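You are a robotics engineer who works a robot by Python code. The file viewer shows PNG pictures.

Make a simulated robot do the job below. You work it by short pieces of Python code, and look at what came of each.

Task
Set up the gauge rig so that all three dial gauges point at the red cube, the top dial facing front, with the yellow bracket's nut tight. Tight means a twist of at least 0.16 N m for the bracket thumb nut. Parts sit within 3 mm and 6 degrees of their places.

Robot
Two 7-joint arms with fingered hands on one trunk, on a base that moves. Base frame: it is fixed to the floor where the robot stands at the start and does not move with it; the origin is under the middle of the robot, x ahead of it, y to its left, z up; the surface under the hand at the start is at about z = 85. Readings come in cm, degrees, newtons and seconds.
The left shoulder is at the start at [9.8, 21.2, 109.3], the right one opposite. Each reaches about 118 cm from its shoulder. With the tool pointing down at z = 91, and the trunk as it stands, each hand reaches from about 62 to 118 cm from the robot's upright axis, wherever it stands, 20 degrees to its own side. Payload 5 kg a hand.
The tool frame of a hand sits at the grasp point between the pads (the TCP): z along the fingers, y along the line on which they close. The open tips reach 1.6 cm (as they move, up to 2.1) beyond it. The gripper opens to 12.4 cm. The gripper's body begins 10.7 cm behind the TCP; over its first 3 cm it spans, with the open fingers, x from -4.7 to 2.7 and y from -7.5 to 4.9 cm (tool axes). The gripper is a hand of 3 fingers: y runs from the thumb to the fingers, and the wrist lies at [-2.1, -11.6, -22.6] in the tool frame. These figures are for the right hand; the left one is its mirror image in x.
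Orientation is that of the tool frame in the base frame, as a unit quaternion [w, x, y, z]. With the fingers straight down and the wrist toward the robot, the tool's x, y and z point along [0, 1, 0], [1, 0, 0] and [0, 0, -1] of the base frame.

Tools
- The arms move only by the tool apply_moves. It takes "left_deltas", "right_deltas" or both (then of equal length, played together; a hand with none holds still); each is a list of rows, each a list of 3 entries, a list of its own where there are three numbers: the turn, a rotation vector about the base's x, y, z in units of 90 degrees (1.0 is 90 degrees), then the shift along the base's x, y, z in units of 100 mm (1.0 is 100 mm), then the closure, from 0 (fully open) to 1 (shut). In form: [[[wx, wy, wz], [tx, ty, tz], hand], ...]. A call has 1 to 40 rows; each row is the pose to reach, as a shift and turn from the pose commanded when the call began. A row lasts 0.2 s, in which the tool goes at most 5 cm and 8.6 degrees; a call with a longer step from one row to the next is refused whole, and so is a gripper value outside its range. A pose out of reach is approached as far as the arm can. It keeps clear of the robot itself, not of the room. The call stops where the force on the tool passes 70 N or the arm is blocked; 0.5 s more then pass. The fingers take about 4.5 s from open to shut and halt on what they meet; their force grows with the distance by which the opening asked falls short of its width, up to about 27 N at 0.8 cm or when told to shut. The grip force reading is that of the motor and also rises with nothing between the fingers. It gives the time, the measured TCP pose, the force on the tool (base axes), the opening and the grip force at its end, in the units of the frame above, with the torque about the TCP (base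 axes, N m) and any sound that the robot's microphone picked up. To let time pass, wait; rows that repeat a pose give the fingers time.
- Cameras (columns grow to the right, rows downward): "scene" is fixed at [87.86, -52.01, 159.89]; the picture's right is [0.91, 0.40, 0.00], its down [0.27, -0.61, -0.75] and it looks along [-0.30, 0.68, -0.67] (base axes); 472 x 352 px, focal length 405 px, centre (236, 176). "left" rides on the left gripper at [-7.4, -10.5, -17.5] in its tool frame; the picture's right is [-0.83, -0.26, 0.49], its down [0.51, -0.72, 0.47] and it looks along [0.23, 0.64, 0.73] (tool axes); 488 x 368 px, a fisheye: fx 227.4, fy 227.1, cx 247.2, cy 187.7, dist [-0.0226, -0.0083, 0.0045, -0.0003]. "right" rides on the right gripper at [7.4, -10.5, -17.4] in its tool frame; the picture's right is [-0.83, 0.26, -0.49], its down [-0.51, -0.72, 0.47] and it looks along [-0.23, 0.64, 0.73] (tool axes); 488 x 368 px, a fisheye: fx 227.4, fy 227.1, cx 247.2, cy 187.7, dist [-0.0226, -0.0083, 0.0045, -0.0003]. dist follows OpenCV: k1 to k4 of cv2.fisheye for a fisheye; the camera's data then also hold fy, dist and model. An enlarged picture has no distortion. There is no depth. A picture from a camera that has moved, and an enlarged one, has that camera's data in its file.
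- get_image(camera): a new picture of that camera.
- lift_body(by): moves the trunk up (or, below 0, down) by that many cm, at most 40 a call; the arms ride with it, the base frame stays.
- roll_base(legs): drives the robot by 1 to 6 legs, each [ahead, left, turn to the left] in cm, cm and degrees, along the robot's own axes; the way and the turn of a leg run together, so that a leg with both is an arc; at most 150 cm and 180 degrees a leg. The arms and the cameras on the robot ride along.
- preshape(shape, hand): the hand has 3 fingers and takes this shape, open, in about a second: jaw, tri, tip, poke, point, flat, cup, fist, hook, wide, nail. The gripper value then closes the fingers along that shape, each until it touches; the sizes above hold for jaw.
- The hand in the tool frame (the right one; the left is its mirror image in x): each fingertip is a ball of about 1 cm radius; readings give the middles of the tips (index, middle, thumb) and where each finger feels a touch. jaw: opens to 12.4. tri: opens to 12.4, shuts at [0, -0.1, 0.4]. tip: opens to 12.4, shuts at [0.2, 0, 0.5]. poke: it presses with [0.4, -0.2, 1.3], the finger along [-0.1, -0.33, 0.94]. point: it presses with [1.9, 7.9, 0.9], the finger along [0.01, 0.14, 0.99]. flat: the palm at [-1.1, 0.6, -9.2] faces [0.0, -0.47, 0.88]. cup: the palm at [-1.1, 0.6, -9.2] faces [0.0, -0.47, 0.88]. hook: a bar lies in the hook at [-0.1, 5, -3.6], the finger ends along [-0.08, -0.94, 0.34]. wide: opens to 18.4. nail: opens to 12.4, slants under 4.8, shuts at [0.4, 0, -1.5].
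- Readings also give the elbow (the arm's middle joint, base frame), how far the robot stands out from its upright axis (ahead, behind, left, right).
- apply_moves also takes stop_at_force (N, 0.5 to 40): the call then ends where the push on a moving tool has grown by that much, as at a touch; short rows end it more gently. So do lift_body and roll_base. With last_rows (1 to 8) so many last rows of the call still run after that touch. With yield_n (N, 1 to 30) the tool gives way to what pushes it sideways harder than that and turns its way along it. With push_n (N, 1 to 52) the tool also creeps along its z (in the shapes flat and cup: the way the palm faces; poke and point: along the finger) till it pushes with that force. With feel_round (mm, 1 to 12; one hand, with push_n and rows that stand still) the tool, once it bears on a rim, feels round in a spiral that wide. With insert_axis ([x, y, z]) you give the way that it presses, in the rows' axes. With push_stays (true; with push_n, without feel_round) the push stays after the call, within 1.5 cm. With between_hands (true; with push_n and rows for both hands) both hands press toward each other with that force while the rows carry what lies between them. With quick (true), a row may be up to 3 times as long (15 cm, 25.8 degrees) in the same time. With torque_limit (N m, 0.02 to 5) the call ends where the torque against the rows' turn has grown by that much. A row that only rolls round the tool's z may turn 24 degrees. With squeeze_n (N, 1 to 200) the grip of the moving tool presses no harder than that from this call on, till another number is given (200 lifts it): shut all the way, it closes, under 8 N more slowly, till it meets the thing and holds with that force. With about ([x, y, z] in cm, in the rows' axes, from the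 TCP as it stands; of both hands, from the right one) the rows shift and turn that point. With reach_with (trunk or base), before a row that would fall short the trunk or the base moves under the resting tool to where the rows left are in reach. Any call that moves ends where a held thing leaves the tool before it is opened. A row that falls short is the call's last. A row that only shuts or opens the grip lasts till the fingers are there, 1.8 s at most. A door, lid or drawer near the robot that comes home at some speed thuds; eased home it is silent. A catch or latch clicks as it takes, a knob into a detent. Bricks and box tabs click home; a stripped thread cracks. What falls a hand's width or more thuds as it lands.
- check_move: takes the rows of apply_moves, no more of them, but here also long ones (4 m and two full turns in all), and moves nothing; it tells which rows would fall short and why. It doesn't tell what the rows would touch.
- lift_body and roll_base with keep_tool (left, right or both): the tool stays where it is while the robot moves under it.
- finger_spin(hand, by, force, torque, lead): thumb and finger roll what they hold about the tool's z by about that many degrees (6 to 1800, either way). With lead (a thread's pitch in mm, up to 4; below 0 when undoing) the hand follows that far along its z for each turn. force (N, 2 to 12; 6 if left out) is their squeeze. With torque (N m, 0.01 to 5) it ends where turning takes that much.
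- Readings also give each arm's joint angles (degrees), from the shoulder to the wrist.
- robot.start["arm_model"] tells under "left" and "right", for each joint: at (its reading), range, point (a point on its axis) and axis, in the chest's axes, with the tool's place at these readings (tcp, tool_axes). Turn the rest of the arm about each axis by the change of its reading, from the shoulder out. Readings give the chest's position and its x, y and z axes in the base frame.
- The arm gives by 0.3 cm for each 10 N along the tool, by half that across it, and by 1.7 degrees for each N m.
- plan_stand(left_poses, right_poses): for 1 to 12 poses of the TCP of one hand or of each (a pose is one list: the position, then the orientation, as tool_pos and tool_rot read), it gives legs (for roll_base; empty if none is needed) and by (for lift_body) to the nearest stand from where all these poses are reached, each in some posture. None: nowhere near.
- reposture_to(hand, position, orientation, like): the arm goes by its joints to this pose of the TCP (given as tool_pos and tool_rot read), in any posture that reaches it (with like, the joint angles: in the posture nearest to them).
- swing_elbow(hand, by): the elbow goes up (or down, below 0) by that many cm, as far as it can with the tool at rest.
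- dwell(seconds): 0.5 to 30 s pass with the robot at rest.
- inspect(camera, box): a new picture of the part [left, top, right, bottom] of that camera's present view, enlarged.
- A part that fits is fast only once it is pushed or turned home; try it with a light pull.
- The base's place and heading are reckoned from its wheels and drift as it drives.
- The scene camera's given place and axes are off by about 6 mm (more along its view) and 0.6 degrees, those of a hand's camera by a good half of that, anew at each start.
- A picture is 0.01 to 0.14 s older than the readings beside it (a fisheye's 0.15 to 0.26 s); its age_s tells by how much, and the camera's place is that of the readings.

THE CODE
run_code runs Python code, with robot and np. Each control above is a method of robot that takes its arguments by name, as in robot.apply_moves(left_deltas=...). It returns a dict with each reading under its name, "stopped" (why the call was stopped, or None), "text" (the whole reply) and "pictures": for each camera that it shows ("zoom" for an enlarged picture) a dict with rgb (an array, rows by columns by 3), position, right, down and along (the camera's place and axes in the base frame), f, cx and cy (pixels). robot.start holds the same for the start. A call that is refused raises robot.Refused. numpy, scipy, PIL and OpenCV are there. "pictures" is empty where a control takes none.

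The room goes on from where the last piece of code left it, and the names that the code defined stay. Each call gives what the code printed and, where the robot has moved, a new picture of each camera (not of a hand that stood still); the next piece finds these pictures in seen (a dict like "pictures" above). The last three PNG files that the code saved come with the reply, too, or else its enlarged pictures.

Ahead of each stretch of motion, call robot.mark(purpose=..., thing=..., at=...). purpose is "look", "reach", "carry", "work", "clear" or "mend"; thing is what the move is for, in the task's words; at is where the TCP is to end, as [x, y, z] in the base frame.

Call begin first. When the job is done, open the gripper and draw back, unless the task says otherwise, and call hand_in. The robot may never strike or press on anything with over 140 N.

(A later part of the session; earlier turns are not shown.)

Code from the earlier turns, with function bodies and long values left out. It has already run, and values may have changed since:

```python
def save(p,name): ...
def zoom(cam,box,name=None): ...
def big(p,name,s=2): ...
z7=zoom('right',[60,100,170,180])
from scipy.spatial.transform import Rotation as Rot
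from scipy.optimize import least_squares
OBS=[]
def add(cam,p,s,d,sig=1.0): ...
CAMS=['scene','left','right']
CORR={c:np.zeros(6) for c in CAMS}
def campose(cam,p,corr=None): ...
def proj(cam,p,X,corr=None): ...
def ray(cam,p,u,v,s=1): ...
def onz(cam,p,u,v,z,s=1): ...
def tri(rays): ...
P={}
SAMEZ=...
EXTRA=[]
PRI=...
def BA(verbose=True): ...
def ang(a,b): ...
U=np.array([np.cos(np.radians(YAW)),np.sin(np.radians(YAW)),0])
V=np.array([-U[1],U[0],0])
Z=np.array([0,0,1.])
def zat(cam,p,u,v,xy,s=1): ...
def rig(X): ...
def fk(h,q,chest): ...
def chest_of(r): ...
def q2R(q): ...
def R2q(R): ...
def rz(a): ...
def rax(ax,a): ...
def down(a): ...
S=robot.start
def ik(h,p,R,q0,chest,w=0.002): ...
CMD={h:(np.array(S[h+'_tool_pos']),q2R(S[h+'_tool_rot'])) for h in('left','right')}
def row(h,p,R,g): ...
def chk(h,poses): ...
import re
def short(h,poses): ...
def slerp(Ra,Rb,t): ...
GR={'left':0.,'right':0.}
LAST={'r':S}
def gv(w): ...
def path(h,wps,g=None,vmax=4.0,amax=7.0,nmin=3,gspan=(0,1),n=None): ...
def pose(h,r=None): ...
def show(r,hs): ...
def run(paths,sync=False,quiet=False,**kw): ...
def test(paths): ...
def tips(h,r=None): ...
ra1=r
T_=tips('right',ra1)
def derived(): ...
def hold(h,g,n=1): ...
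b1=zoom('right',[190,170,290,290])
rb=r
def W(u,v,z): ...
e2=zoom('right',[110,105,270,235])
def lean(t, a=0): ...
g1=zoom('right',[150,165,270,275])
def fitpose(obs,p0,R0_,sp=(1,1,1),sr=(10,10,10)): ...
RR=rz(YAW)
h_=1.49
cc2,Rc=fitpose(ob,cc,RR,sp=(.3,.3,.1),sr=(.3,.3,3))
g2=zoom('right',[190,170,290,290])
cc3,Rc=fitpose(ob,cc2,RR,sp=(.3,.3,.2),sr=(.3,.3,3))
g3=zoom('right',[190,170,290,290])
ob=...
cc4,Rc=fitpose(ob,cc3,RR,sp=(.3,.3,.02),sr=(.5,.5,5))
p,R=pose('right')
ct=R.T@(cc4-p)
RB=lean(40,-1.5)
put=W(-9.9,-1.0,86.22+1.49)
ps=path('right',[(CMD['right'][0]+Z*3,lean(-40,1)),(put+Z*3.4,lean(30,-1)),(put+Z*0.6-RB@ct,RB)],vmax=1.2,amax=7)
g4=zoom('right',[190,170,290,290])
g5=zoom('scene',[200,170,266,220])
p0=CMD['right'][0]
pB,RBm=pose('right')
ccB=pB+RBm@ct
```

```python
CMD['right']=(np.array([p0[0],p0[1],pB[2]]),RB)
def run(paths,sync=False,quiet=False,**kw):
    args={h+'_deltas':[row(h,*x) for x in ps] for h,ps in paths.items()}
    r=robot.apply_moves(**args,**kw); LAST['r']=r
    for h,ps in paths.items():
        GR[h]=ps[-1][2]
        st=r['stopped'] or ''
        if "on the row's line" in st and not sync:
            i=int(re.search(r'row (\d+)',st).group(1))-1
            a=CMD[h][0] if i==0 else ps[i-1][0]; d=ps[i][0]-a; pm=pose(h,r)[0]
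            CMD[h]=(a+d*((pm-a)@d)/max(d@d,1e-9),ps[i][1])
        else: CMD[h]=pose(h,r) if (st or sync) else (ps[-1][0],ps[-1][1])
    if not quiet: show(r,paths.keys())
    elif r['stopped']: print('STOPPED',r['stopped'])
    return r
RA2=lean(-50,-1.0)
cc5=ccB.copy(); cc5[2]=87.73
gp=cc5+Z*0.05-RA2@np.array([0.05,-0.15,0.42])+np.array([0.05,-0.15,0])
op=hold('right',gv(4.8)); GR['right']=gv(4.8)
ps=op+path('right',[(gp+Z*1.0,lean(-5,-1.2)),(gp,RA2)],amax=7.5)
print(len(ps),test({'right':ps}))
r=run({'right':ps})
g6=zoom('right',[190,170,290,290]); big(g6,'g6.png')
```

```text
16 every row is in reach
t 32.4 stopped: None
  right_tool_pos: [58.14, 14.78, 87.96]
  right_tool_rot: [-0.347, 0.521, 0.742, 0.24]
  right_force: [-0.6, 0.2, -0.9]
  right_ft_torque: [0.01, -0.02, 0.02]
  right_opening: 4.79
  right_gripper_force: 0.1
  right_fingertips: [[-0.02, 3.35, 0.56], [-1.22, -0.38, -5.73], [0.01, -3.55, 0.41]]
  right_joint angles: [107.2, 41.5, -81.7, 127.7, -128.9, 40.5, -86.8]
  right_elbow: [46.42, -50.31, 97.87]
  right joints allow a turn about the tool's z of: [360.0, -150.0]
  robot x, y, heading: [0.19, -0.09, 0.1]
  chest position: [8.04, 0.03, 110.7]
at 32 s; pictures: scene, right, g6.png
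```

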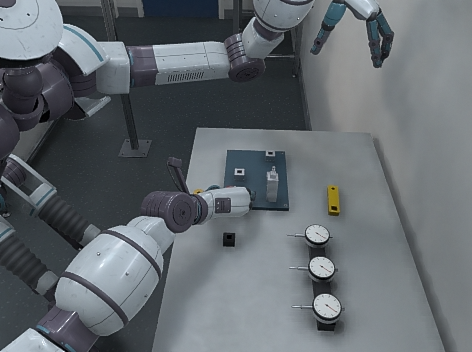

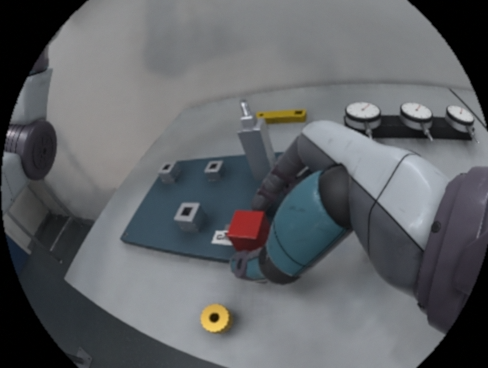

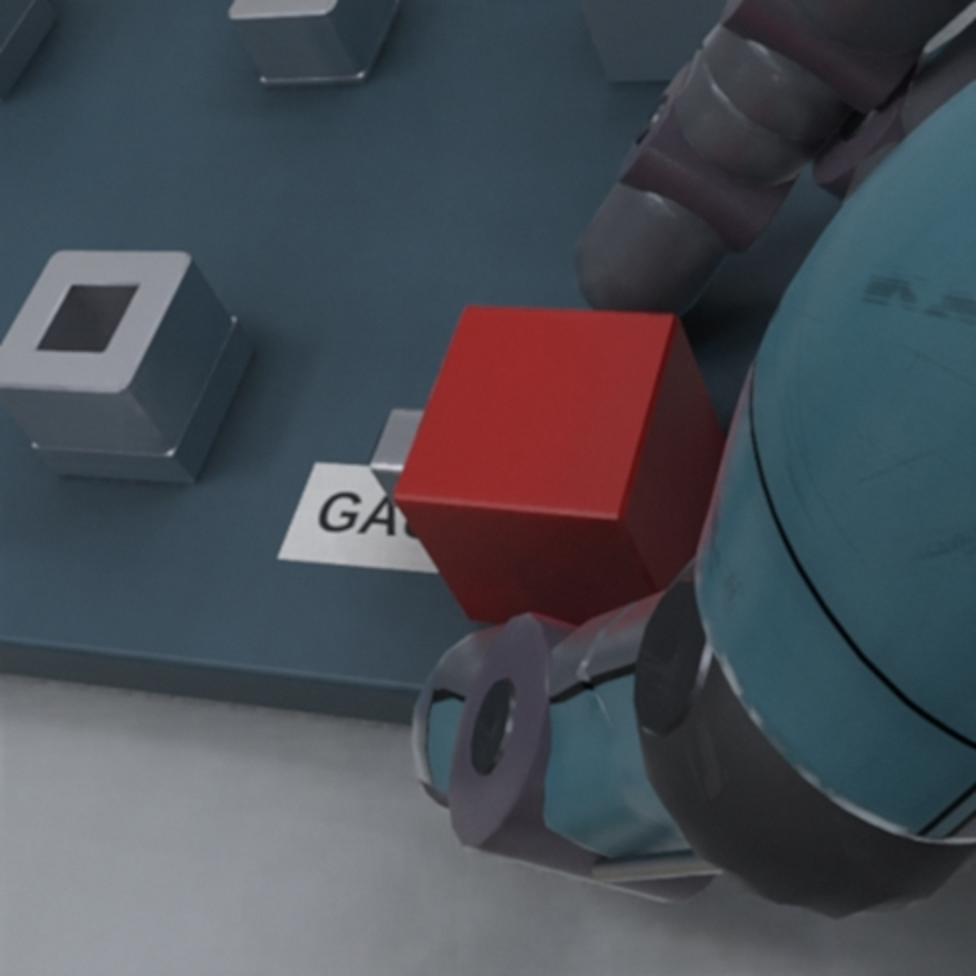

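```python
ob=[('right',g6,m,uv) for m,uv in [((h_,h_,h_),(466,305)),((h_,-h_,h_),(678,313)),((-h_,-h_,h_),(620,518)),((-h_,h_,h_),(393,497)),((-h_,h_,-h_),(471,620))]]
cc6,Rc=fitpose(ob,cc5,RR,sp=(.3,.3,.2),sr=(.3,.3,3))
p,R=pose('right'); print(rig(cc6),R.T@(cc6-p))
r=run({'right':hold('right',1.0,2)},squeeze_n=14)
g7=zoom('right',[190,170,290,290]); big(g7,'g7.png')
```

```text
fit d [ 0.07  0.02 -0.07  0.58  0.42 -1.65] rms px 1.4
[-9.91 -0.83 87.66] [ 0.06 -0.08  0.53]
t 34.3 stopped: None
  right_tool_pos: [58.13, 14.82, 87.96]
  right_tool_rot: [-0.347, 0.521, 0.742, 0.24]
  right_force: [0.7, 0.0, 0.2]
  right_mean force: [-0.08, -0.19, -0.01]
  right_ft_torque: [-0.01, -0.02, 0.0]
  right_opening: 2.55
  right_gripper_force: 13.9
  right_fingertips: [[0.27, 1.97, 0.47], [-1.15, -0.41, -6.61], [-0.07, -2.42, 0.27]]
  right_touch: [[0.2, 1.36, 0.48], -, [0.0, -1.56, 0.29]]
  right_joint angles: [107.1, 41.5, -81.7, 127.7, -129.0, 40.5, -86.7]
  right_elbow: [46.42, -50.31, 97.87]
  right joints allow a turn about the tool's z of: [360.0, -150.0]
  robot x, y, heading: [0.19, -0.09, 0.1]
  chest position: [8.03, 0.04, 110.7]
at 34 s; pictures: scene, right, g7.png
```

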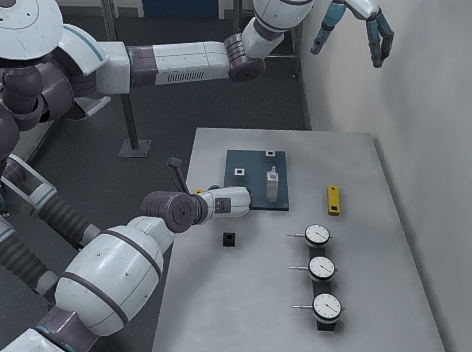

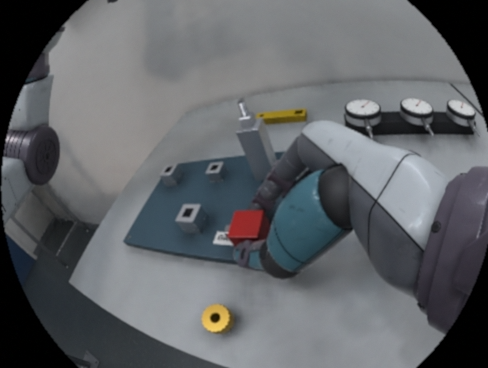

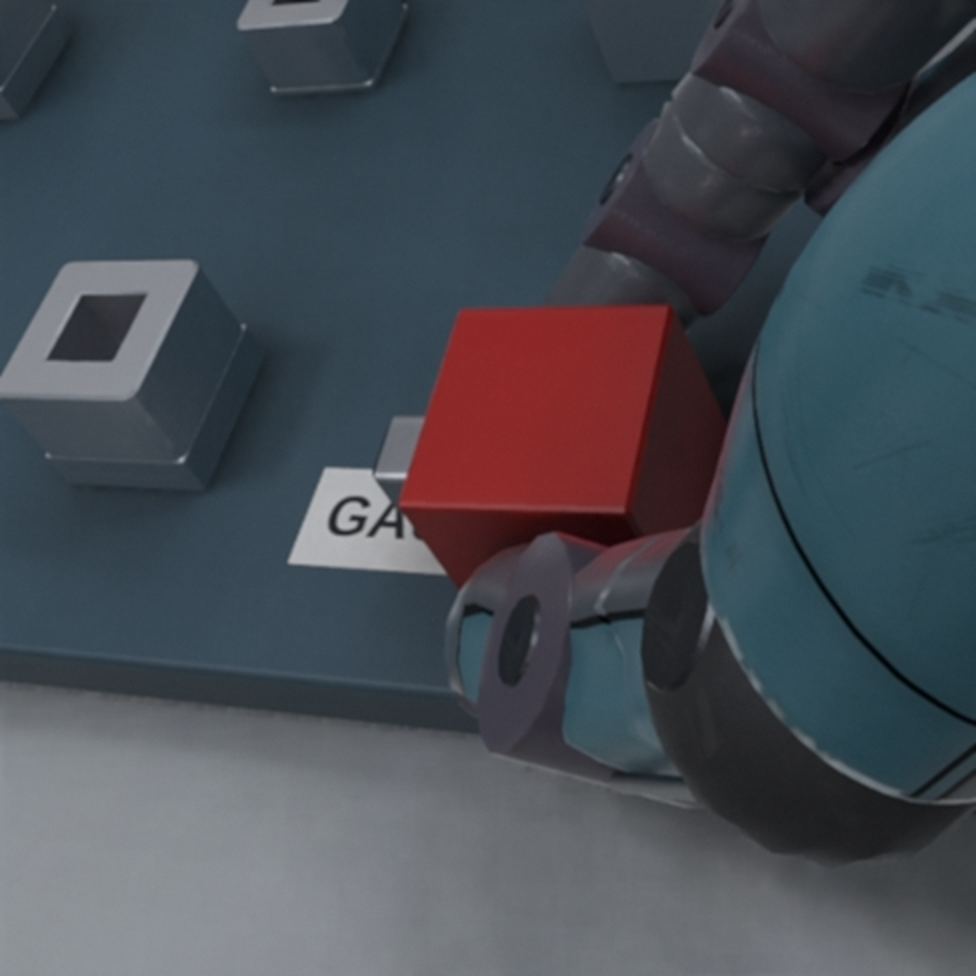

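```python
ob=[('right',g7,m,uv) for m,uv in [((h_,h_,h_),(460,309)),((h_,-h_,h_),(670,304)),((-h_,-h_,h_),(629,513)),((-h_,h_,h_),(398,506))]]
cc7,Rc=fitpose(ob,cc6,RR,sp=(.3,.3,.05),sr=(.3,.3,5))
p,R=pose('right'); ct=R.T@(cc7-p); cRt=R.T@Rc; print(ct)
Rcf=RR@rax([1,0,0],-90)
RF=Rcf@cRt.T
seat=P['sockC']+Z*1.49-RF@ct
def ease(ps):
    a,b=ps[-2],ps[-1]
    return ps[:-1]+[(a[0]+(b[0]-a[0])*t,slerp(a[1],b[1],t),b[2]) for t in (0.7,0.96,1)]
ps=ease(path('right',[(CMD['right'][0]+Z*5,lean(-40,-1)),(W(-8,8,95),lean(15,-2)),(seat+Z*5.5,RF),(seat+Z*2.0,RF)],vmax=2.0,amax=7))
print([rig(x[0]).round(1).tolist() for x in ps]); print(len(ps),test({'right':ps}))
robot.mark(purpose='carry',thing='red cube',at=list(seat))
r=run({'right':ps})
d1=zoom('right',[170,170,290,290]); big(d1,'d1.png')
d2=zoom('scene',[240,140,306,190]); big(d2,'d2.png')
p,R=pose('right'); print('cube axis err',rig(p+R@ct)-rig(P['sockC']))
print({k:(proj('right',d1,P[k])*2).round() for k in ['sockC','sockF','sockL']})
```

```text
fit d [ 0.01  0.03  0.    0.18 -0.24  1.86] rms px 1.38
[ 0.05 -0.07  0.51]
[[-9.8, -1.3, 88.7], [-9.8, -1.1, 89.9], [-9.7, -0.4, 91.7], [-9.5, 0.5, 92.7], [-9.4, 1.1, 93.1], [-9.2, 1.8, 93.5], [-9.0, 2.8, 93.9], [-8.8, 3.9, 94.1], [-8.5, 4.9, 94.3], [-8.1, 5.7, 94.5], [-7.6, 6.4, 94.7], [-6.6, 7.2, 94.9], [-4.8, 7.8, 95.1], [-2.9, 7.7, 95.2], [-1.6, 7.6, 94.9], [-0.4, 7.5, 93.8], [-0.0, 7.5, 92.5], [0.0, 7.5, 92.1], [0.0, 7.5, 91.9], [0.0, 7.5, 91.9]]
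20 every row is in reach
t 38.8 stopped: None
  right_tool_pos: [64.02, 26.73, 91.82]
  right_tool_rot: [0.296, 0.545, 0.765, -0.174]
  right_force: [0.7, 0.1, -1.5]
  right_ft_torque: [-0.03, 0.02, 0.02]
  right_opening: 2.61
  right_gripper_force: 13.8
  right_fingertips: [[0.27, 1.97, 0.47], [-1.21, -0.31, -7.11], [0.13, -2.43, 0.3]]
  right_touch: [[0.34, 1.24, 0.54], -, [0.12, -1.64, 0.3]]
  right_joint angles: [137.6, -11.1, -99.0, 95.3, -125.5, 108.3, -111.6]
  right_elbow: [55.03, -8.37, 118.47]
  right joints allow a turn about the tool's z of: [30.0, -60.0]
  robot x, y, heading: [0.19, -0.09, 0.1]
  chest position: [8.03, 0.04, 110.65]
cube axis err [-0.08  0.25  3.41]
{'sockC': array([446., 472.]), 'sockF': array([ 272., 1155.]), 'sockL': array([183.,  37.])}
at 39 s; pictures: scene, right, d1.png, d2.png
```

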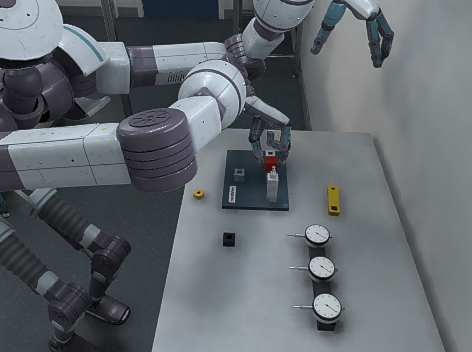

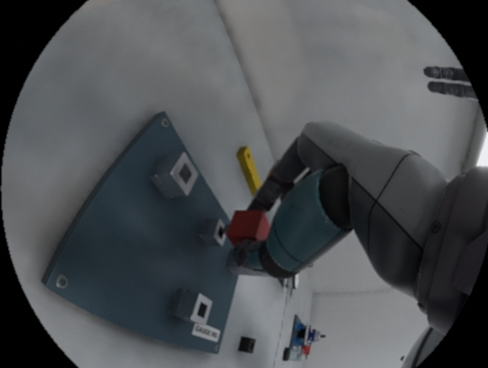

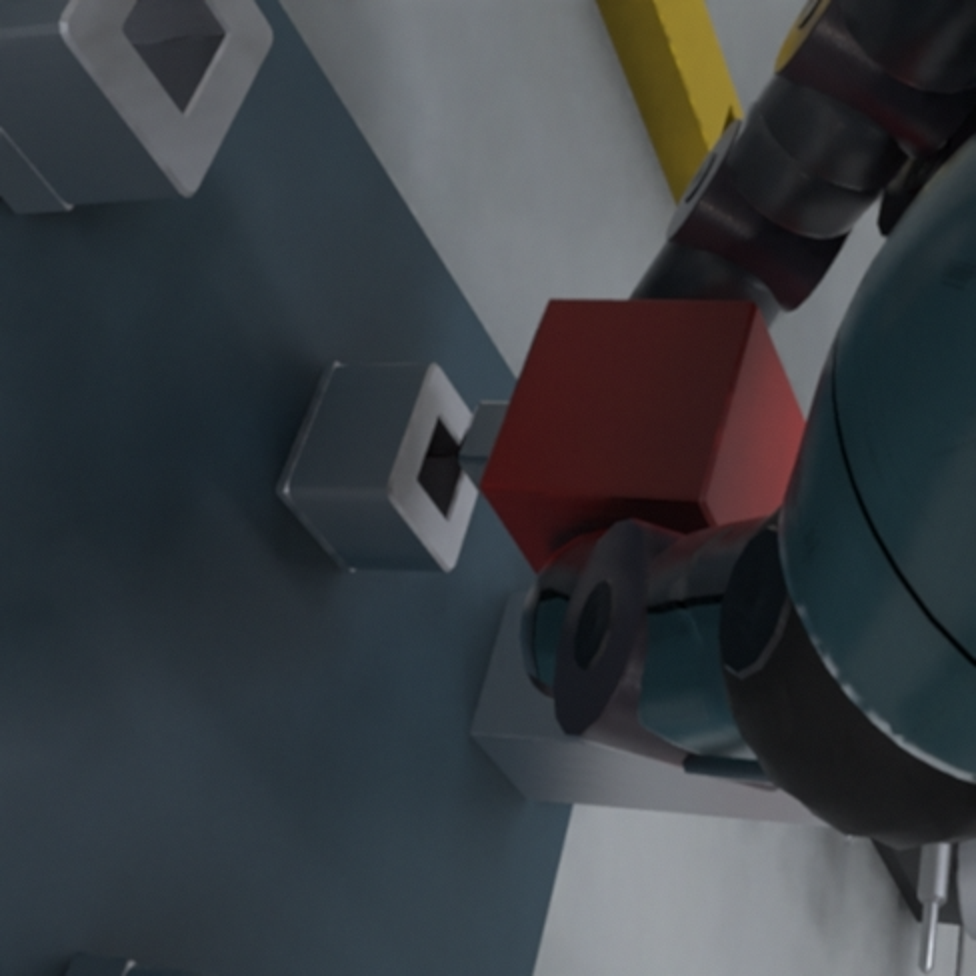

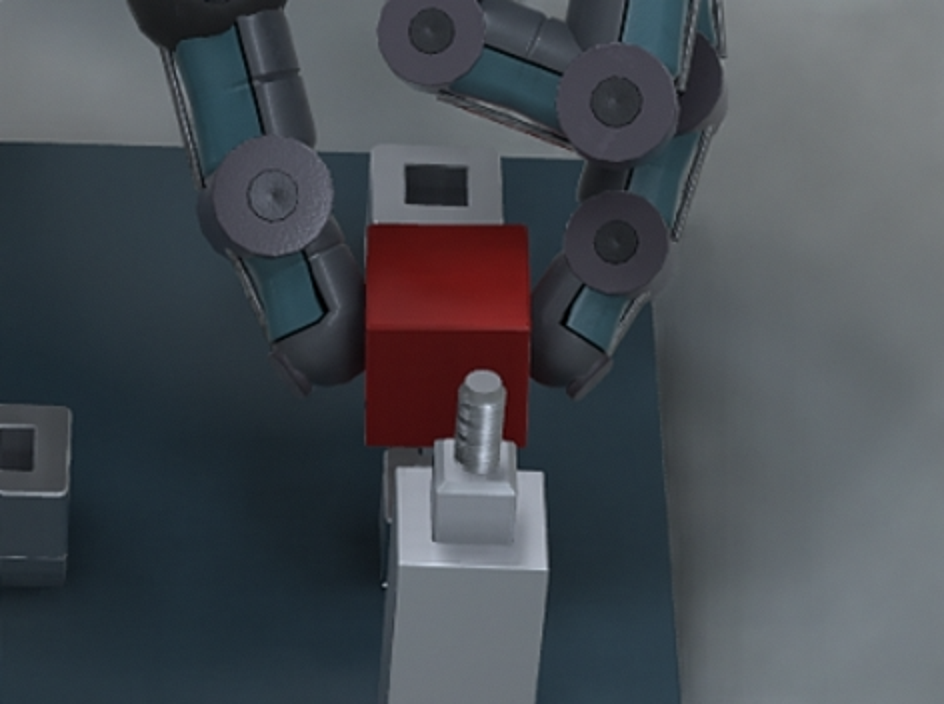

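```python
def reg(cam,p,obs,sp=0.2,sr=0.2):
    """returns a copy of the picture whose pose fits known world points"""
    def mk(x):
        q=dict(p); Rm=Rot.from_rotvec(np.radians(x[3:])).as_matrix()
        q['position']=np.array(p['position'])+x[:3]
        for k in('right','down','along'): q[k]=Rm@np.array(p[k])
        return q
    def res(x):
        q=mk(x); return np.concatenate([(proj(cam,q,X)*2-uv)/1.5 for X,uv in obs]+[x[:3]/sp,x[3:]/sr])
    x=least_squares(res,np.zeros(6)).x
    print('reg',x,'rms px',(np.sqrt((res(x)[:-6]**2).mean())*1.5).round(2)); return mk(x)
def Q(n,u,v,z=0): return P[n]+u*U+v*V+z*Z
d1r=reg('right',d1,[(Q('sockC',.535,.535),(439,419)),(Q('sockC',-.535,.535),(417,480)),(Q('sockC',-.535,-.535),(446,519)),(Q('sockL',-.64,.64),(122,27)),(Q('sockL',-.64,-.64),(183,114)),(Q('sockL',.64,-.64),(226,36)),(Q('post',-1.28,1.28,-7.38),(470,735))])
ob=[('right',d1r,np.array(m)*h_,uv) for m,uv in [((1,1,-1),(549,299)),((1,1,1),(756,299)),((-1,1,1),(702,500)),((-1,1,-1),(479,486))]]
ob+=[('scene',d2,np.array(m)*h_,uv) for m,uv in [((-1,1,1),(367,224)),((1,1,1),(528,225)),((1,-1,1),(530,330)),((-1,-1,1),(365,329)),((-1,-1,-1),(366,445)),((1,-1,-1),(527,447))]]
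c8,R8=fitpose(ob,p+R@ct,RR,sp=(.3,.3,.3),sr=(2,2,2))
print(rig(c8)-rig(P['sockC']),'peg',rig(c8+R8@[0,0,-2.6])-rig(P['sockC']))
print(proj('scene',d2,P['stud'])*2)
```

```text
reg [-0.05 -0.13  0.07  0.13 -0.05  0.17] rms px 2.08
fit d [-0.07  0.13 -0.02  1.76 -2.15 -1.33] rms px 1.52
[-0.1   0.39  3.39] peg [0.02 0.43 0.79]
[482.27 383.44]
at 39 s; pictures: none, as the robot has not moved
```

```python
def correct(h,pc,Rc,pt,Rt):
    """commanded pose that takes a held thing from (pc,Rc) to (pt,Rt)"""
    D=Rt@Rc.T; p,R=CMD[h]; return pt+D@(p-pc),D@R
pn,Rn=correct('right',c8,R8,P['sockC']+Z*(2.6+0.15),RR)
ps=ease(path('right',[(pn,Rn)],n=2))
r=run({'right':ps})
d1=zoom('right',[190,195,270,275]); big(d1,'d1.png')
d2=zoom('scene',[240,140,306,190]); big(d2,'d2.png')
```

```text
t 39.8 stopped: None
  right_tool_pos: [64.46, 26.3, 91.1]
  right_tool_rot: [0.293, 0.526, 0.775, -0.193]
  right_force: [0.6, 0.5, -1.0]
  right_ft_torque: [0.02, 0.01, 0.01]
  right_opening: 2.61
  right_gripper_force: 13.8
  right_fingertips: [[0.27, 1.97, 0.47], [-1.21, -0.31, -7.11], [0.13, -2.43, 0.3]]
  right_touch: [[0.32, 1.3, 0.44], -, [0.2, -1.62, 0.24]]
  right_joint angles: [137.3, -10.8, -99.3, 94.7, -124.5, 107.1, -114.6]
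  right_elbow: [55.32, -8.79, 118.01]
  right joints allow a turn about the tool's z of: [40.0, -50.0]
  robot x, y, heading: [0.19, -0.09, 0.1]
  chest position: [8.04, 0.04, 110.65]
at 40 s; pictures: scene, right, d1.png, d2.png
```

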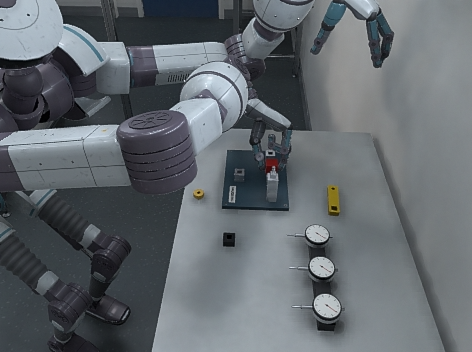

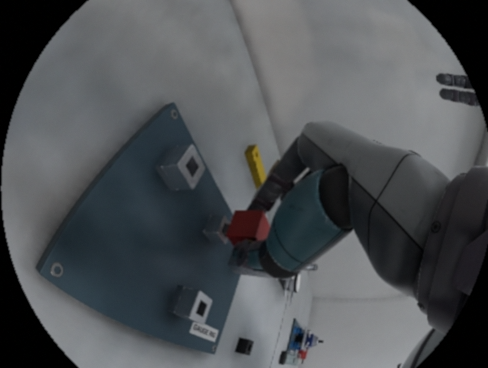

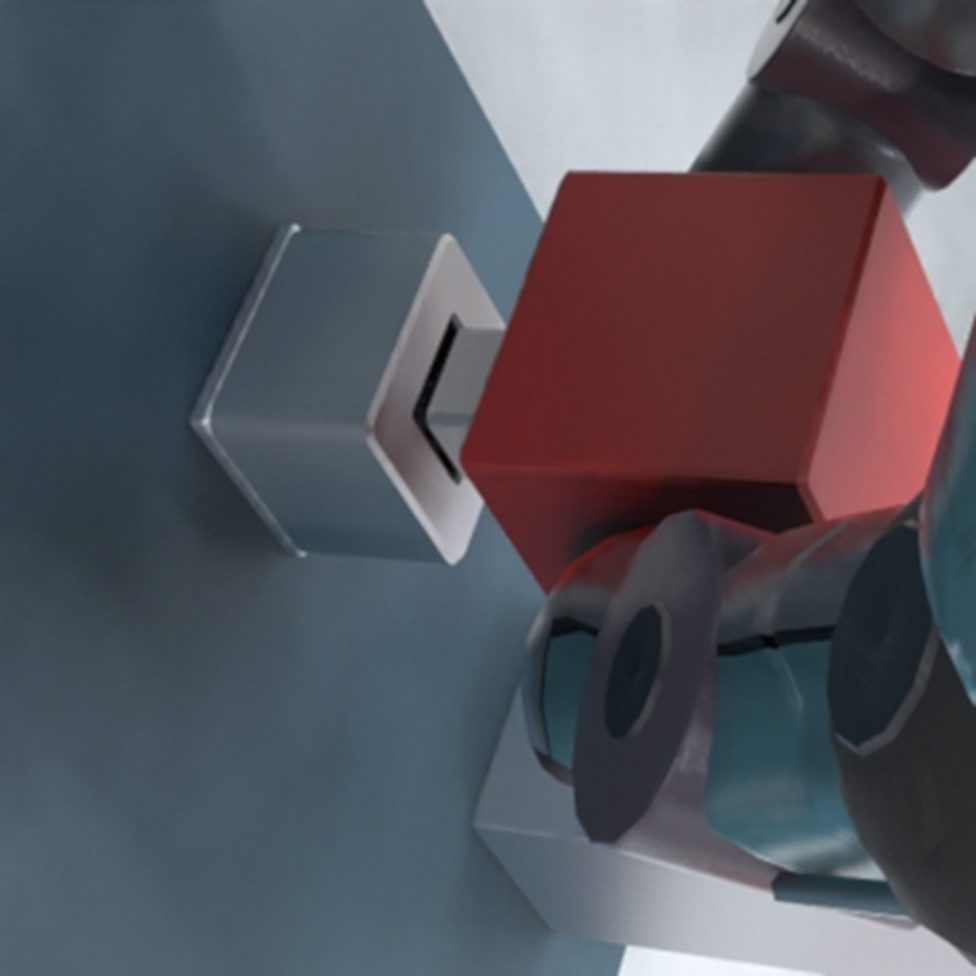

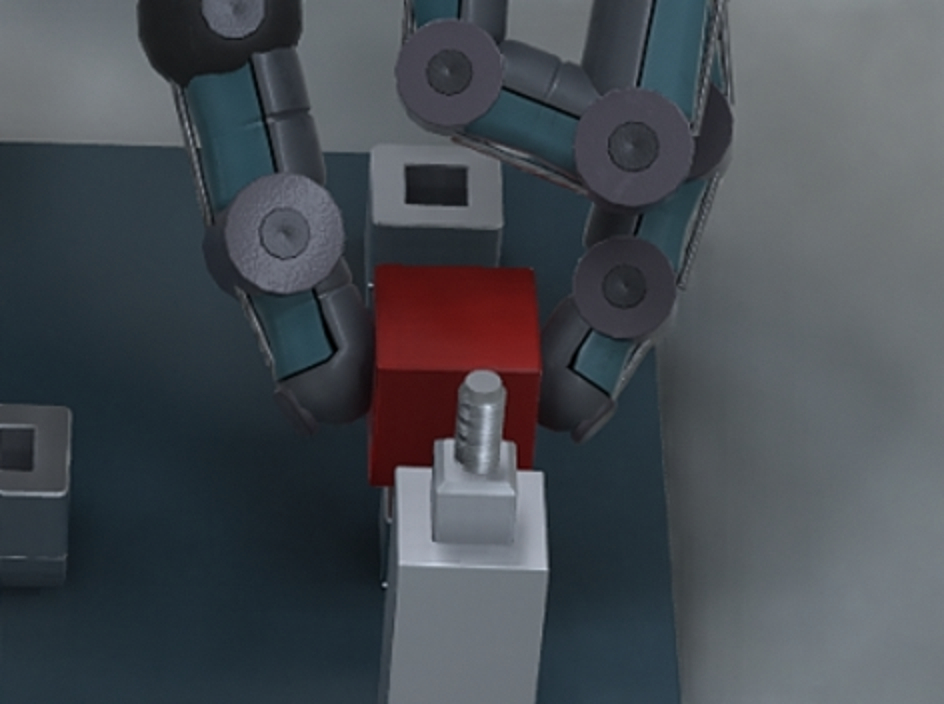

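```python
def press(h,d,f,step=0.25,**kw):
    p0,R=CMD[h]; n=int(np.ceil(d/step))
    return run({h:[(p0-Z*d*(i+1)/n,R,GR[h]) for i in range(n)]},stop_at_force=f,**kw)
r=press('right',1.5,6)
d1=zoom('right',[190,195,270,275]); big(d1,'d1.png')
d2=zoom('scene',[240,140,306,190]); big(d2,'d2.png')
```

```text
t 41.5 stopped: None
  right_tool_pos: [64.35, 26.34, 89.85]
  right_tool_rot: [0.293, 0.527, 0.775, -0.192]
  right_force: [-0.1, 0.4, 5.8]
  right_ft_torque: [-0.02, 0.01, 0.01]
  right_opening: 2.62
  right_gripper_force: 14.0
  right_fingertips: [[0.27, 1.97, 0.47], [-1.21, -0.31, -7.11], [0.1, -2.57, 0.31]]
  right_touch: [[0.34, 1.32, 0.52], -, [0.03, -1.66, 0.28]]
  right_joint angles: [133.5, -10.5, -97.8, 94.7, -128.5, 109.2, -115.9]
  right_elbow: [55.86, -9.04, 114.98]
  right joints allow a turn about the tool's z of: [40.0, -50.0]
  robot x, y, heading: [0.19, -0.09, 0.1]
  chest position: [8.0, 0.03, 110.73]
at 42 s; pictures: scene, right, d1.png, d2.png
```

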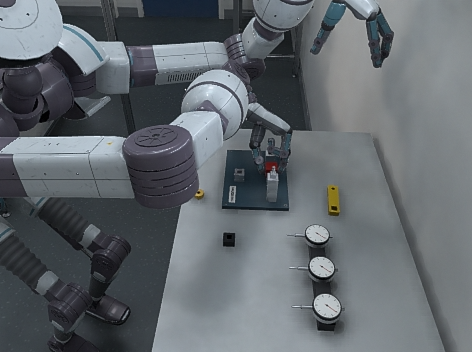

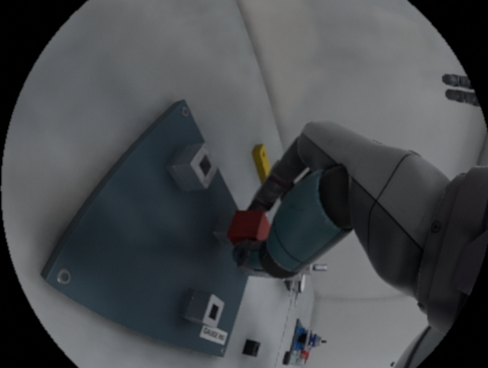

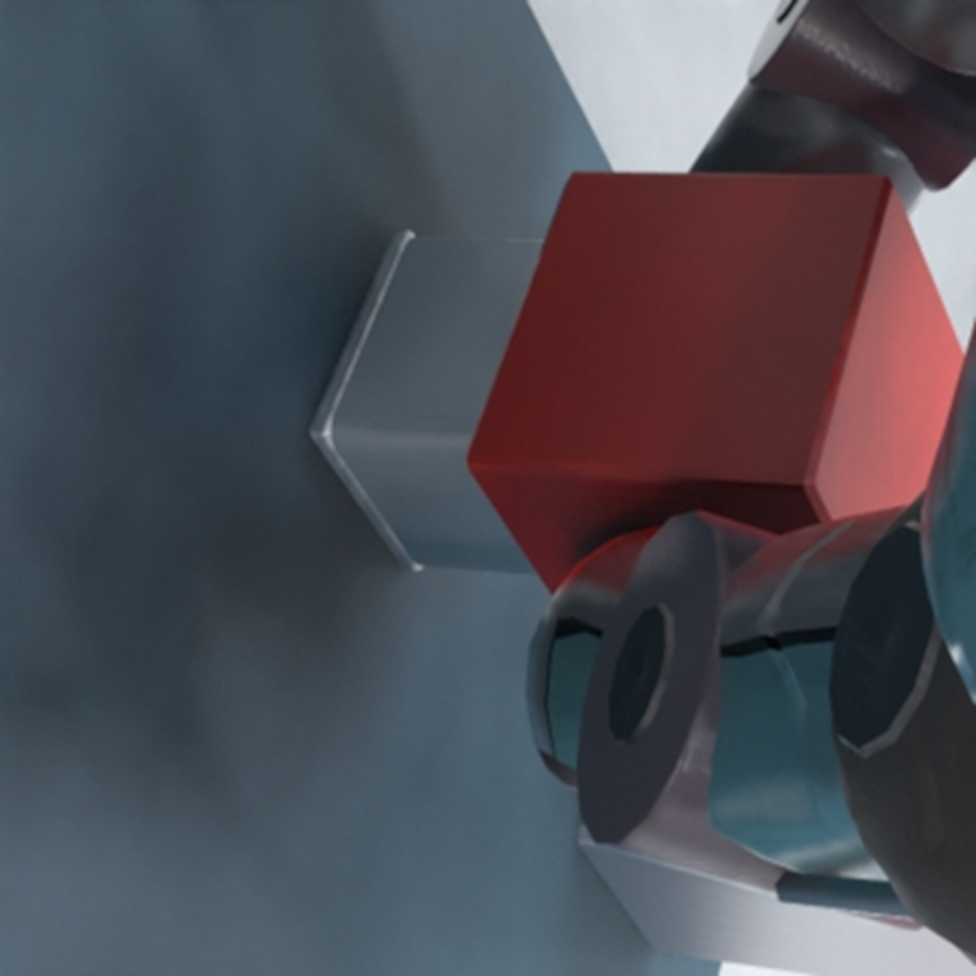

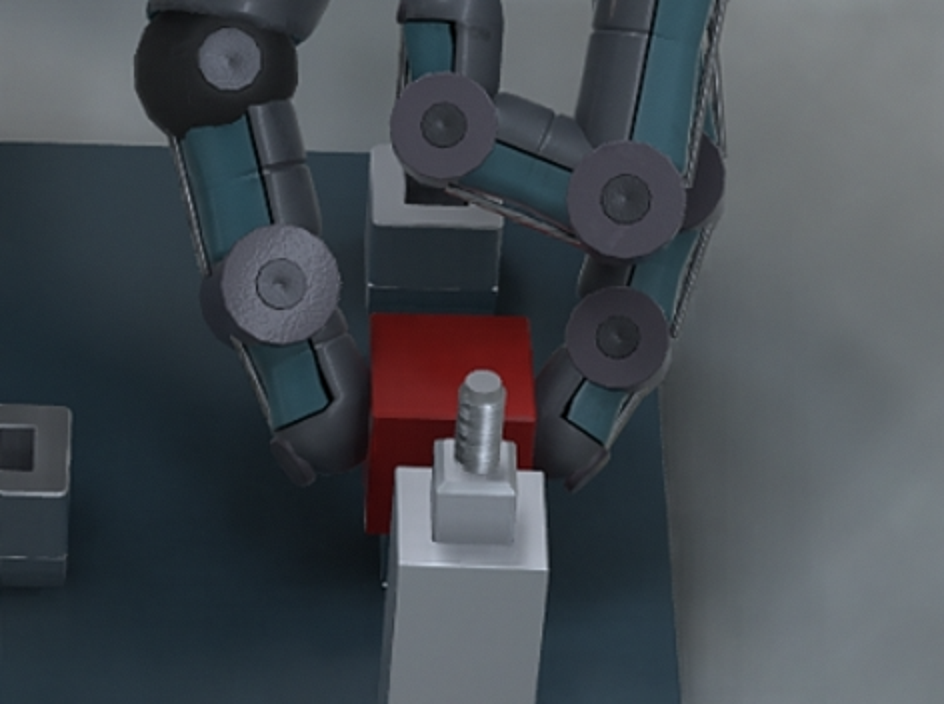

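```python
ob=[('scene',d2,np.array(m)*h_,uv) for m,uv in [((-1,1,1),(371,314)),((1,1,1),(530,318)),((1,-1,1),(535,421)),((-1,-1,1),(369,418)),((-1,-1,-1),(367,532))]]
c9,R9=fitpose(ob,P['sockC']+Z*1.49,RR,sp=(.03,.03,.5),sr=(2,2,2))
# plan the two side gauges for the right hand from here
for g,a0,a1,s in (('G1',-60,30,'sockL'),('G1',-90,0,'sockL'),('G1',-120,60,'sockF'),('G3',-120,60,'sockF'),('G3',-125,55,'sockF')):
    G=P[g]-Z*0.4;T=P[s]+Z*1.4
    poses=[(CMD['right'][0]+Z*12,lean(20)),(G+Z*12,down(a0/2)),(G+Z*8,down(a0)),(G,down(a0)),(G+Z*8,down(a0))]
    for t in (.25,.5,.75,1): poses.append(((G+Z*13)*(1-t)+t*(T+Z*12),down(a0+(a1-a0)*t)))
    poses.append((T,down(a1)))
    print(g,a0,a1,s,short('right',poses))
```

```text
fit d [ 0.01  0.01  0.01  0.96 -0.6  -0.67] rms px 1.73
G1 -60 30 sockL OK
G1 -90 0 sockL OK
G1 -120 60 sockF OK
G3 -120 60 sockF OK
G3 -125 55 sockF OK
at 42 s; pictures: scene
```

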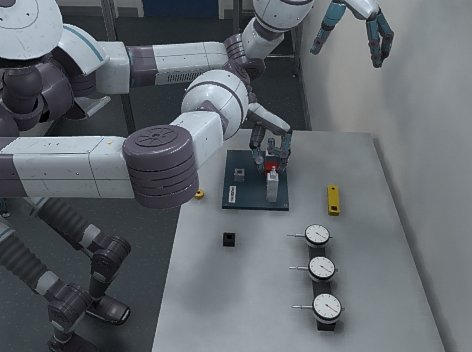

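```python
robot.mark(purpose='clear',thing='red cube',at=list(CMD['right'][0]+Z*10))
p0,R0c=CMD['right']
r=run({'right':[(p0+Z*0.15,R0c,gv(5.0))]*1+[(p0+Z*0.15,R0c,gv(5.2))]},quiet=True)
print(r['right_opening'])
aG=-60; RG=down(aG)
gpG=P['G1']-Z*0.87-RG@np.array([-0.25,0,0.45])
ps=ease(path('right',[(p0+Z*13+V*2,lean(22,-5)),(gpG+Z*16,lean(3,-50)),(gpG+Z*4.5,RG)],g=gv(9),vmax=3.5))
print([rig(x[0]).round(1).tolist() for x in ps]); print(len(ps),test({'right':ps}))
if r['right_opening']>4.5:
    robot.mark(purpose='reach',thing='dial gauge',at=list(gpG))
    r=run({'right':ps},quiet=True)
    r=robot.preshape(shape='jaw',hand='right'); LAST['r']=r; GR['right']=0; show(r,['right'])
    h1=zoom('right',[170,180,300,310]); big(h1,'h1.png')
    print({k:(proj('right',h1,P[k])*2).round() for k in ['G1','T1','G2','T2']})
```

```text
5.28
[[0.2, 7.3, 91.0], [0.3, 7.4, 93.2], [0.6, 7.1, 96.5], [1.3, 5.9, 99.6], [2.2, 4.3, 101.4], [2.9, 2.8, 102.4], [3.8, 0.9, 103.2], [4.9, -1.7, 103.7], [6.2, -4.6, 103.8], [7.2, -6.8, 103.6], [8.0, -8.6, 103.0], [8.7, -10.3, 102.1], [9.6, -12.3, 99.7], [10.1, -13.4, 96.6], [10.2, -13.7, 94.4], [10.2, -13.7, 93.6], [10.2, -13.7, 93.3], [10.2, -13.7, 93.3]]
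18 every row is in reach
t 47.9 stopped: None
  right_tool_pos: [81.23, 10.41, 93.11]
  right_tool_rot: [0.001, 0.902, 0.433, 0.002]
  right_force: [0.0, -0.3, -0.8]
  right_ft_torque: [0.02, 0.01, 0.0]
  right_opening: 11.74
  right_gripper_force: 0.0
  right_fingertips: [[0.79, 7.19, 0.38], [-1.56, 6.35, 0.57], [-0.07, -7.31, 0.19]]
  right_joint angles: [138.0, 9.7, -98.3, 86.8, -111.5, 99.9, -67.0]
  right_elbow: [56.74, -25.83, 118.83]
  robot x, y, heading: [0.19, -0.09, 0.1]
  chest position: [8.03, 0.04, 110.69]
{'G1': array([536., 420.]), 'T1': array([747., 774.]), 'G2': array([826., 190.]), 'T2': array([997., 472.])}
at 48 s; pictures: scene, right, h1.png
```

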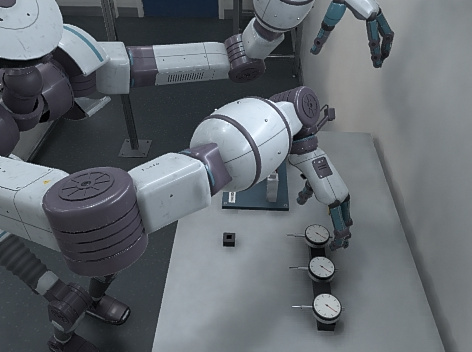

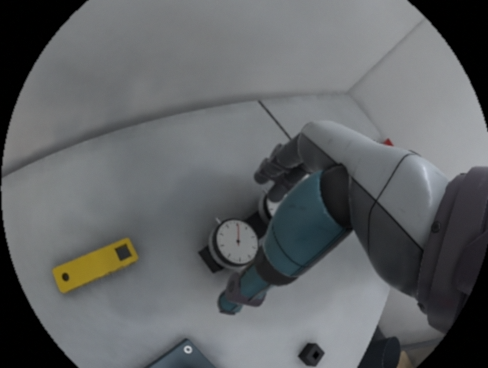

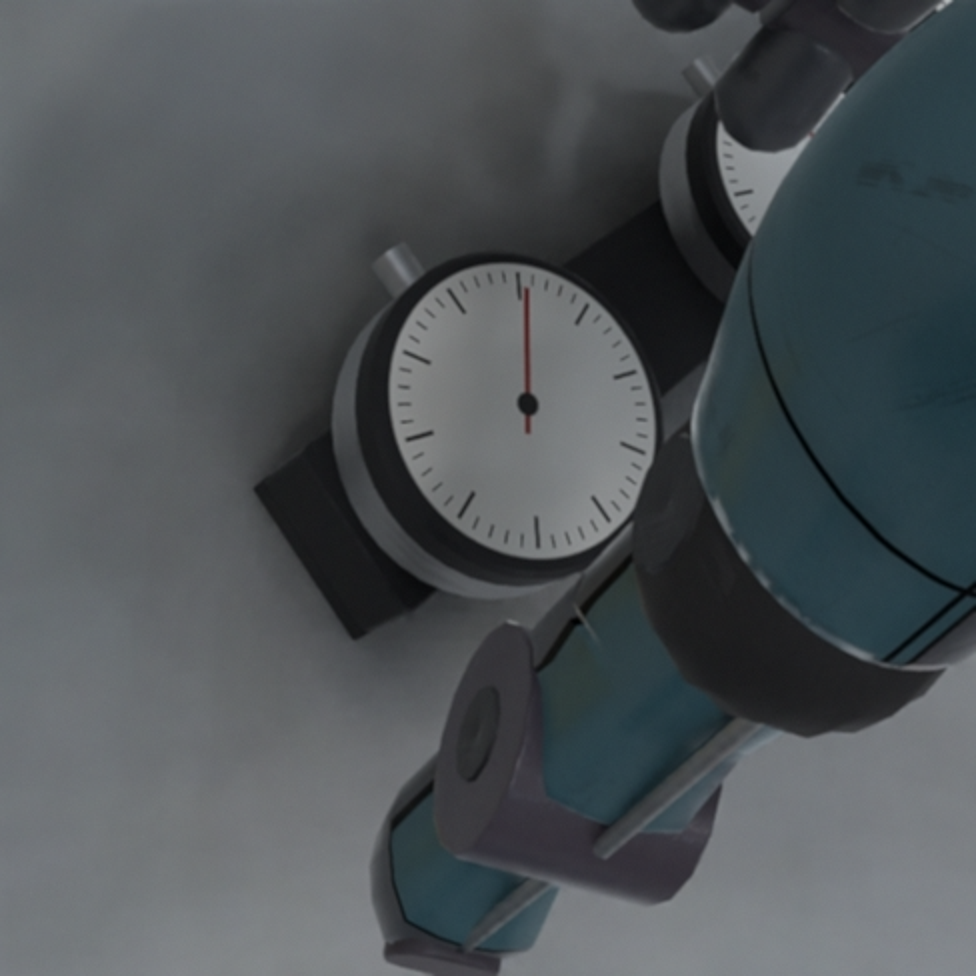

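```python
h1=zoom('right',[185,150,305,280]); big(h1,'h1.png')
h2=zoom('right',[50,225,200,360]); big(h2,'h2.png')
h3=zoom('scene',[280,185,370,252]); big(h3,'h3.png')
rr=robot.get_image(camera='scene'); print(rr.keys())
print({k:(proj('right',h2,P[k])*2).round() for k in ['bR','bFB','bFF','bNB','bNF','sNB']})
print(proj('scene',h3,tips('right'))*2, proj('right',h1,tips('right'))*2)
```

```text
dict_keys(['stopped', 'text', 'taken', 'pictures'])
{'bR': array([493., 205.]), 'bFB': array([722.,  80.]), 'bFF': array([737., 112.]), 'bNB': array([762.,  62.]), 'bNF': array([776.,  93.]), 'sNB': array([898., 373.])}
[[670.04 619.53]
 [547.87 639.46]
 [221.02 170.42]] [[ 625.92  204.56]
 [ 722.91  318.55]
 [ 401.47 1172.77]]
at 48 s; pictures: h1.png, h2.png, h3.png
```

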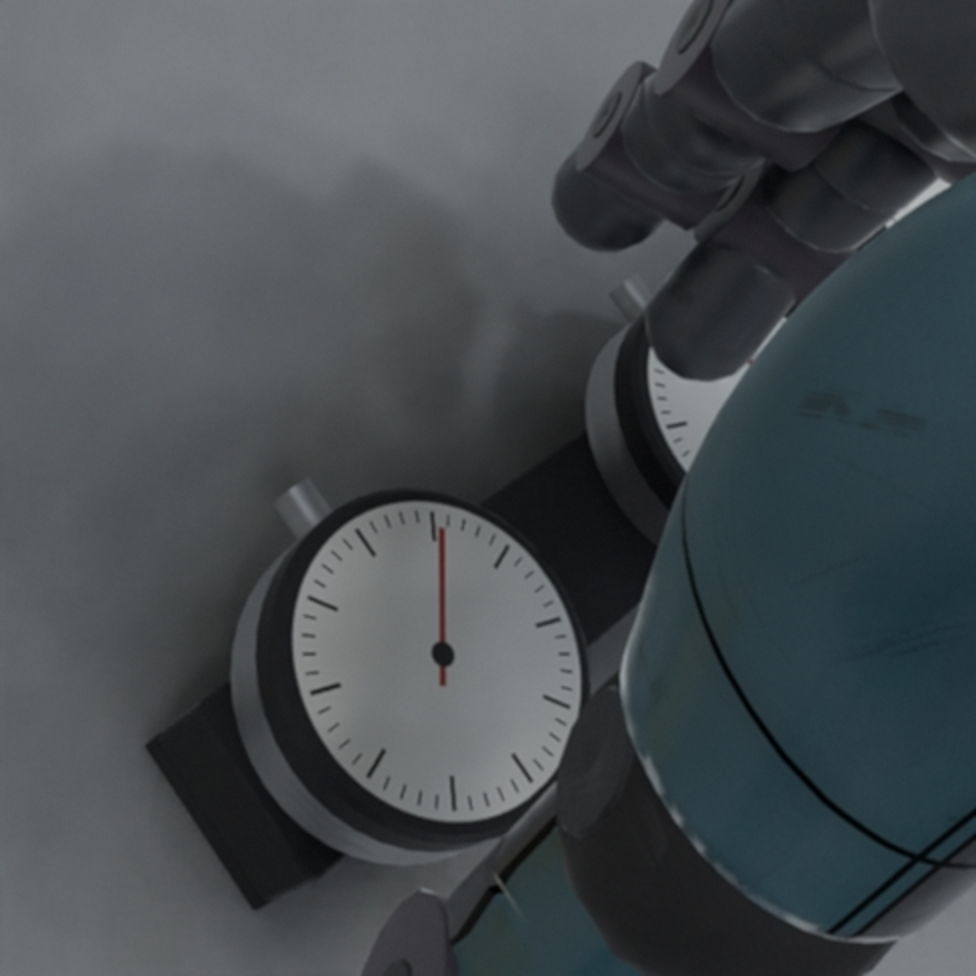

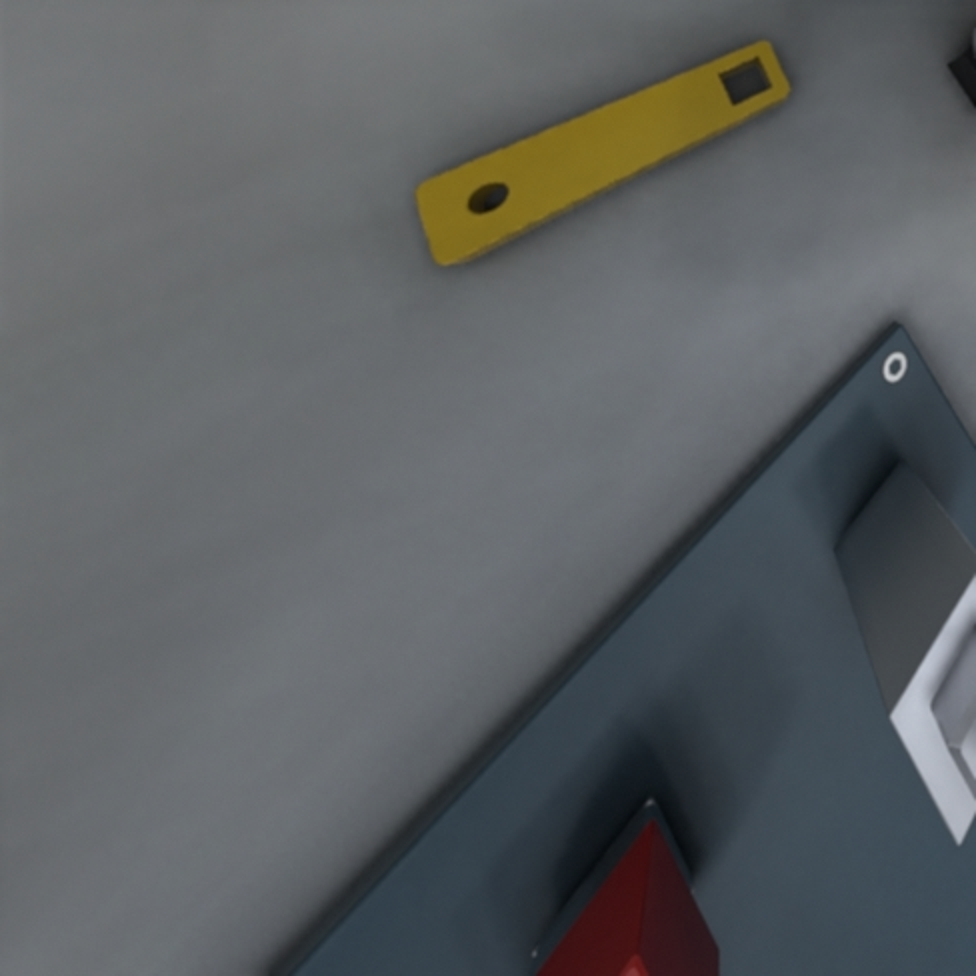

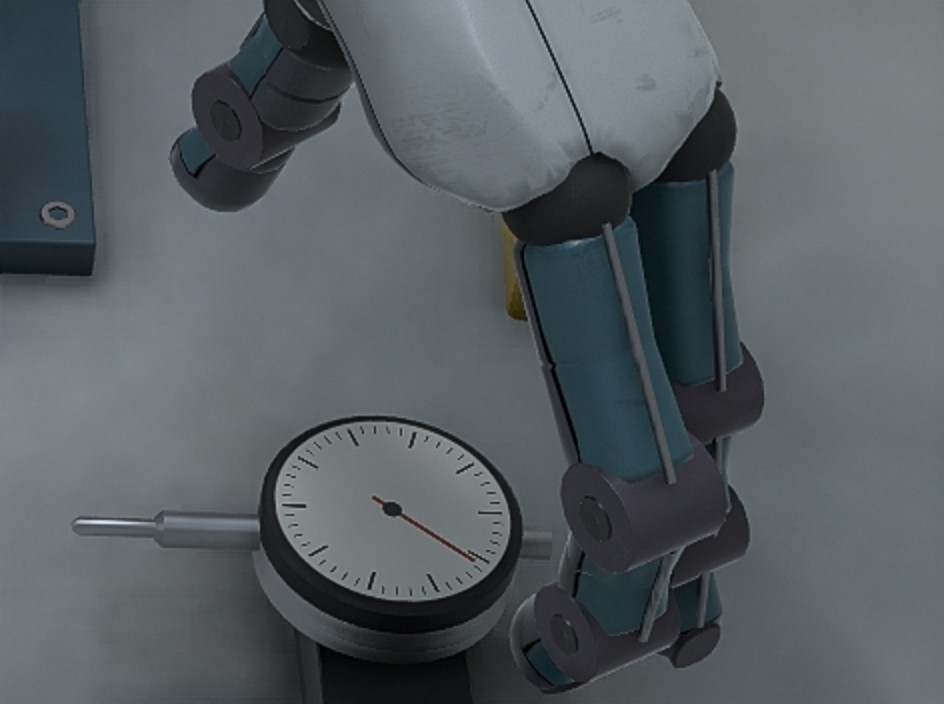

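```python
for pic,rr_ in ((a1,ra1),(b1,rb),(h1,r),(z7,S)):
    p,R=pose('right',rr_); print(R.T@(pic['position']-p),(R.T@pic['along'])*100,(R.T@pic['right'])*100)
add('right',h1,2,dict(G1=(443,654)))
add('right',h2,2,dict(bR=(489,198),bFB=(719,74),bFF=(733,107),bNB=(759,56),bNF=(773,87),sNB=(895,367),pFB=(890,716),pFF=(959,845)))
add('scene',h3,2,dict(G1=(392,509),T1=(73,526),sNB=(58,214)))
add('right',e2,2,dict(sockC=(523,438),sockF=(358,666),sockL=(224,240),stud=(917,390),bR=(778,228),pFF=(790,473),pFB=(821,407),sFB=(185,162)))
add('right',g1,2,dict(sockC=(466,165),sockF=(273,450),sockL=(177,158)))
add('right',b1,2,dict(cFB=(582,294),cFF=(522,496)))
T_=tips('right',r)
for k,X in zip(['ti1','tm1','tt1'],T_):
    P[k]=X.copy(); EXTRA.append(lambda Q,k=k,X=X.copy():(Q[k]-X)/0.08)
add('right',h1,2,dict(ti1=(607,200),tm1=(705,322)),2.5)
add('scene',h3,2,dict(tt1=(222,167),tm1=(555,640)),2.5)
def BA2(sp=0.06,sr=0.1):
    names=sorted({o[2] for o in OBS})
    keys=sorted({(o[0],tuple(np.round(o[1]['position'],1))) for o in OBS if o[0]!='scene'})
    ki={k:i for i,k in enumerate(keys)}; nb=18+3*len(names)
    x0=np.concatenate([CORR[c] for c in CAMS]+[P[n] for n in names]+[np.zeros(6*len(keys))])
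    def un(x): return {c:x[6*i:6*i+6] for i,c in enumerate(CAMS)},{n:x[18+3*i:21+3*i] for i,n in enumerate(names)},x[nb:].reshape(-1,6)
    def res(x):
        C,Q_,D=un(x); r=[]
        for c,p,k,u,v,s in OBS:
            cc_={c:C[c]+(D[ki[(c,tuple(np.round(p['position'],1)))]] if c!='scene' and k[0]!='t' else 0)}
            r+=list((proj(c,p,Q_[k],cc_)-[u,v])/np.hypot(0.6*s,p['f']*0.0004))
        for c in CAMS: r+=list(C[c]/PRI[c])
        r+=list((D/np.array([sp]*3+[sr]*3)).ravel())
        for g in SAMEZ:
            m=np.mean([Q_[k][2] for k in g]); r+=[(Q_[k][2]-m)/0.01 for k in g]
        for f in EXTRA: r+=list(np.atleast_1d(f(Q_)))
        return np.array(r)
    s=least_squares(res,x0,max_nfev=8)
    C,Q_,D=un(s.x); CORR.update(C);P.update(Q_)
    print('rms',np.sqrt((res(s.x)[:2*len(OBS)]**2).mean()))
    for c in CAMS: print(c,CORR[c])
    for k,d in zip(keys,D): print(k[0],np.array(k[1]),d)
    derived()
BA2()
for k in ['G1','G2','G3','sockC','sockF','sockL','stud','nut','bR','bS']: print(k,P[k])
print(T_-np.array([P[k] for k in ['ti1','tm1','tt1']]), tips('right',ra1)-np.array([P[k] for k in ['ti0','tm0','tt0']]))
print(onz('right',h1,443,654,P['G1'][2],2), CMD['right'][0]-pose('right')[0])
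```

```text
Traceback (most recent call last):
  File "code36", line 3, in <module>
    p,R=pose('right',rr_); print(R.T@(pic['position']-p),(R.T@pic['along'])*100,(R.T@pic['right'])*100)
                                      ~~~^^^^^^^^^^^^
TypeError: 'int' object is not subscriptable
at 48 s; pictures: none, as the robot has not moved
```

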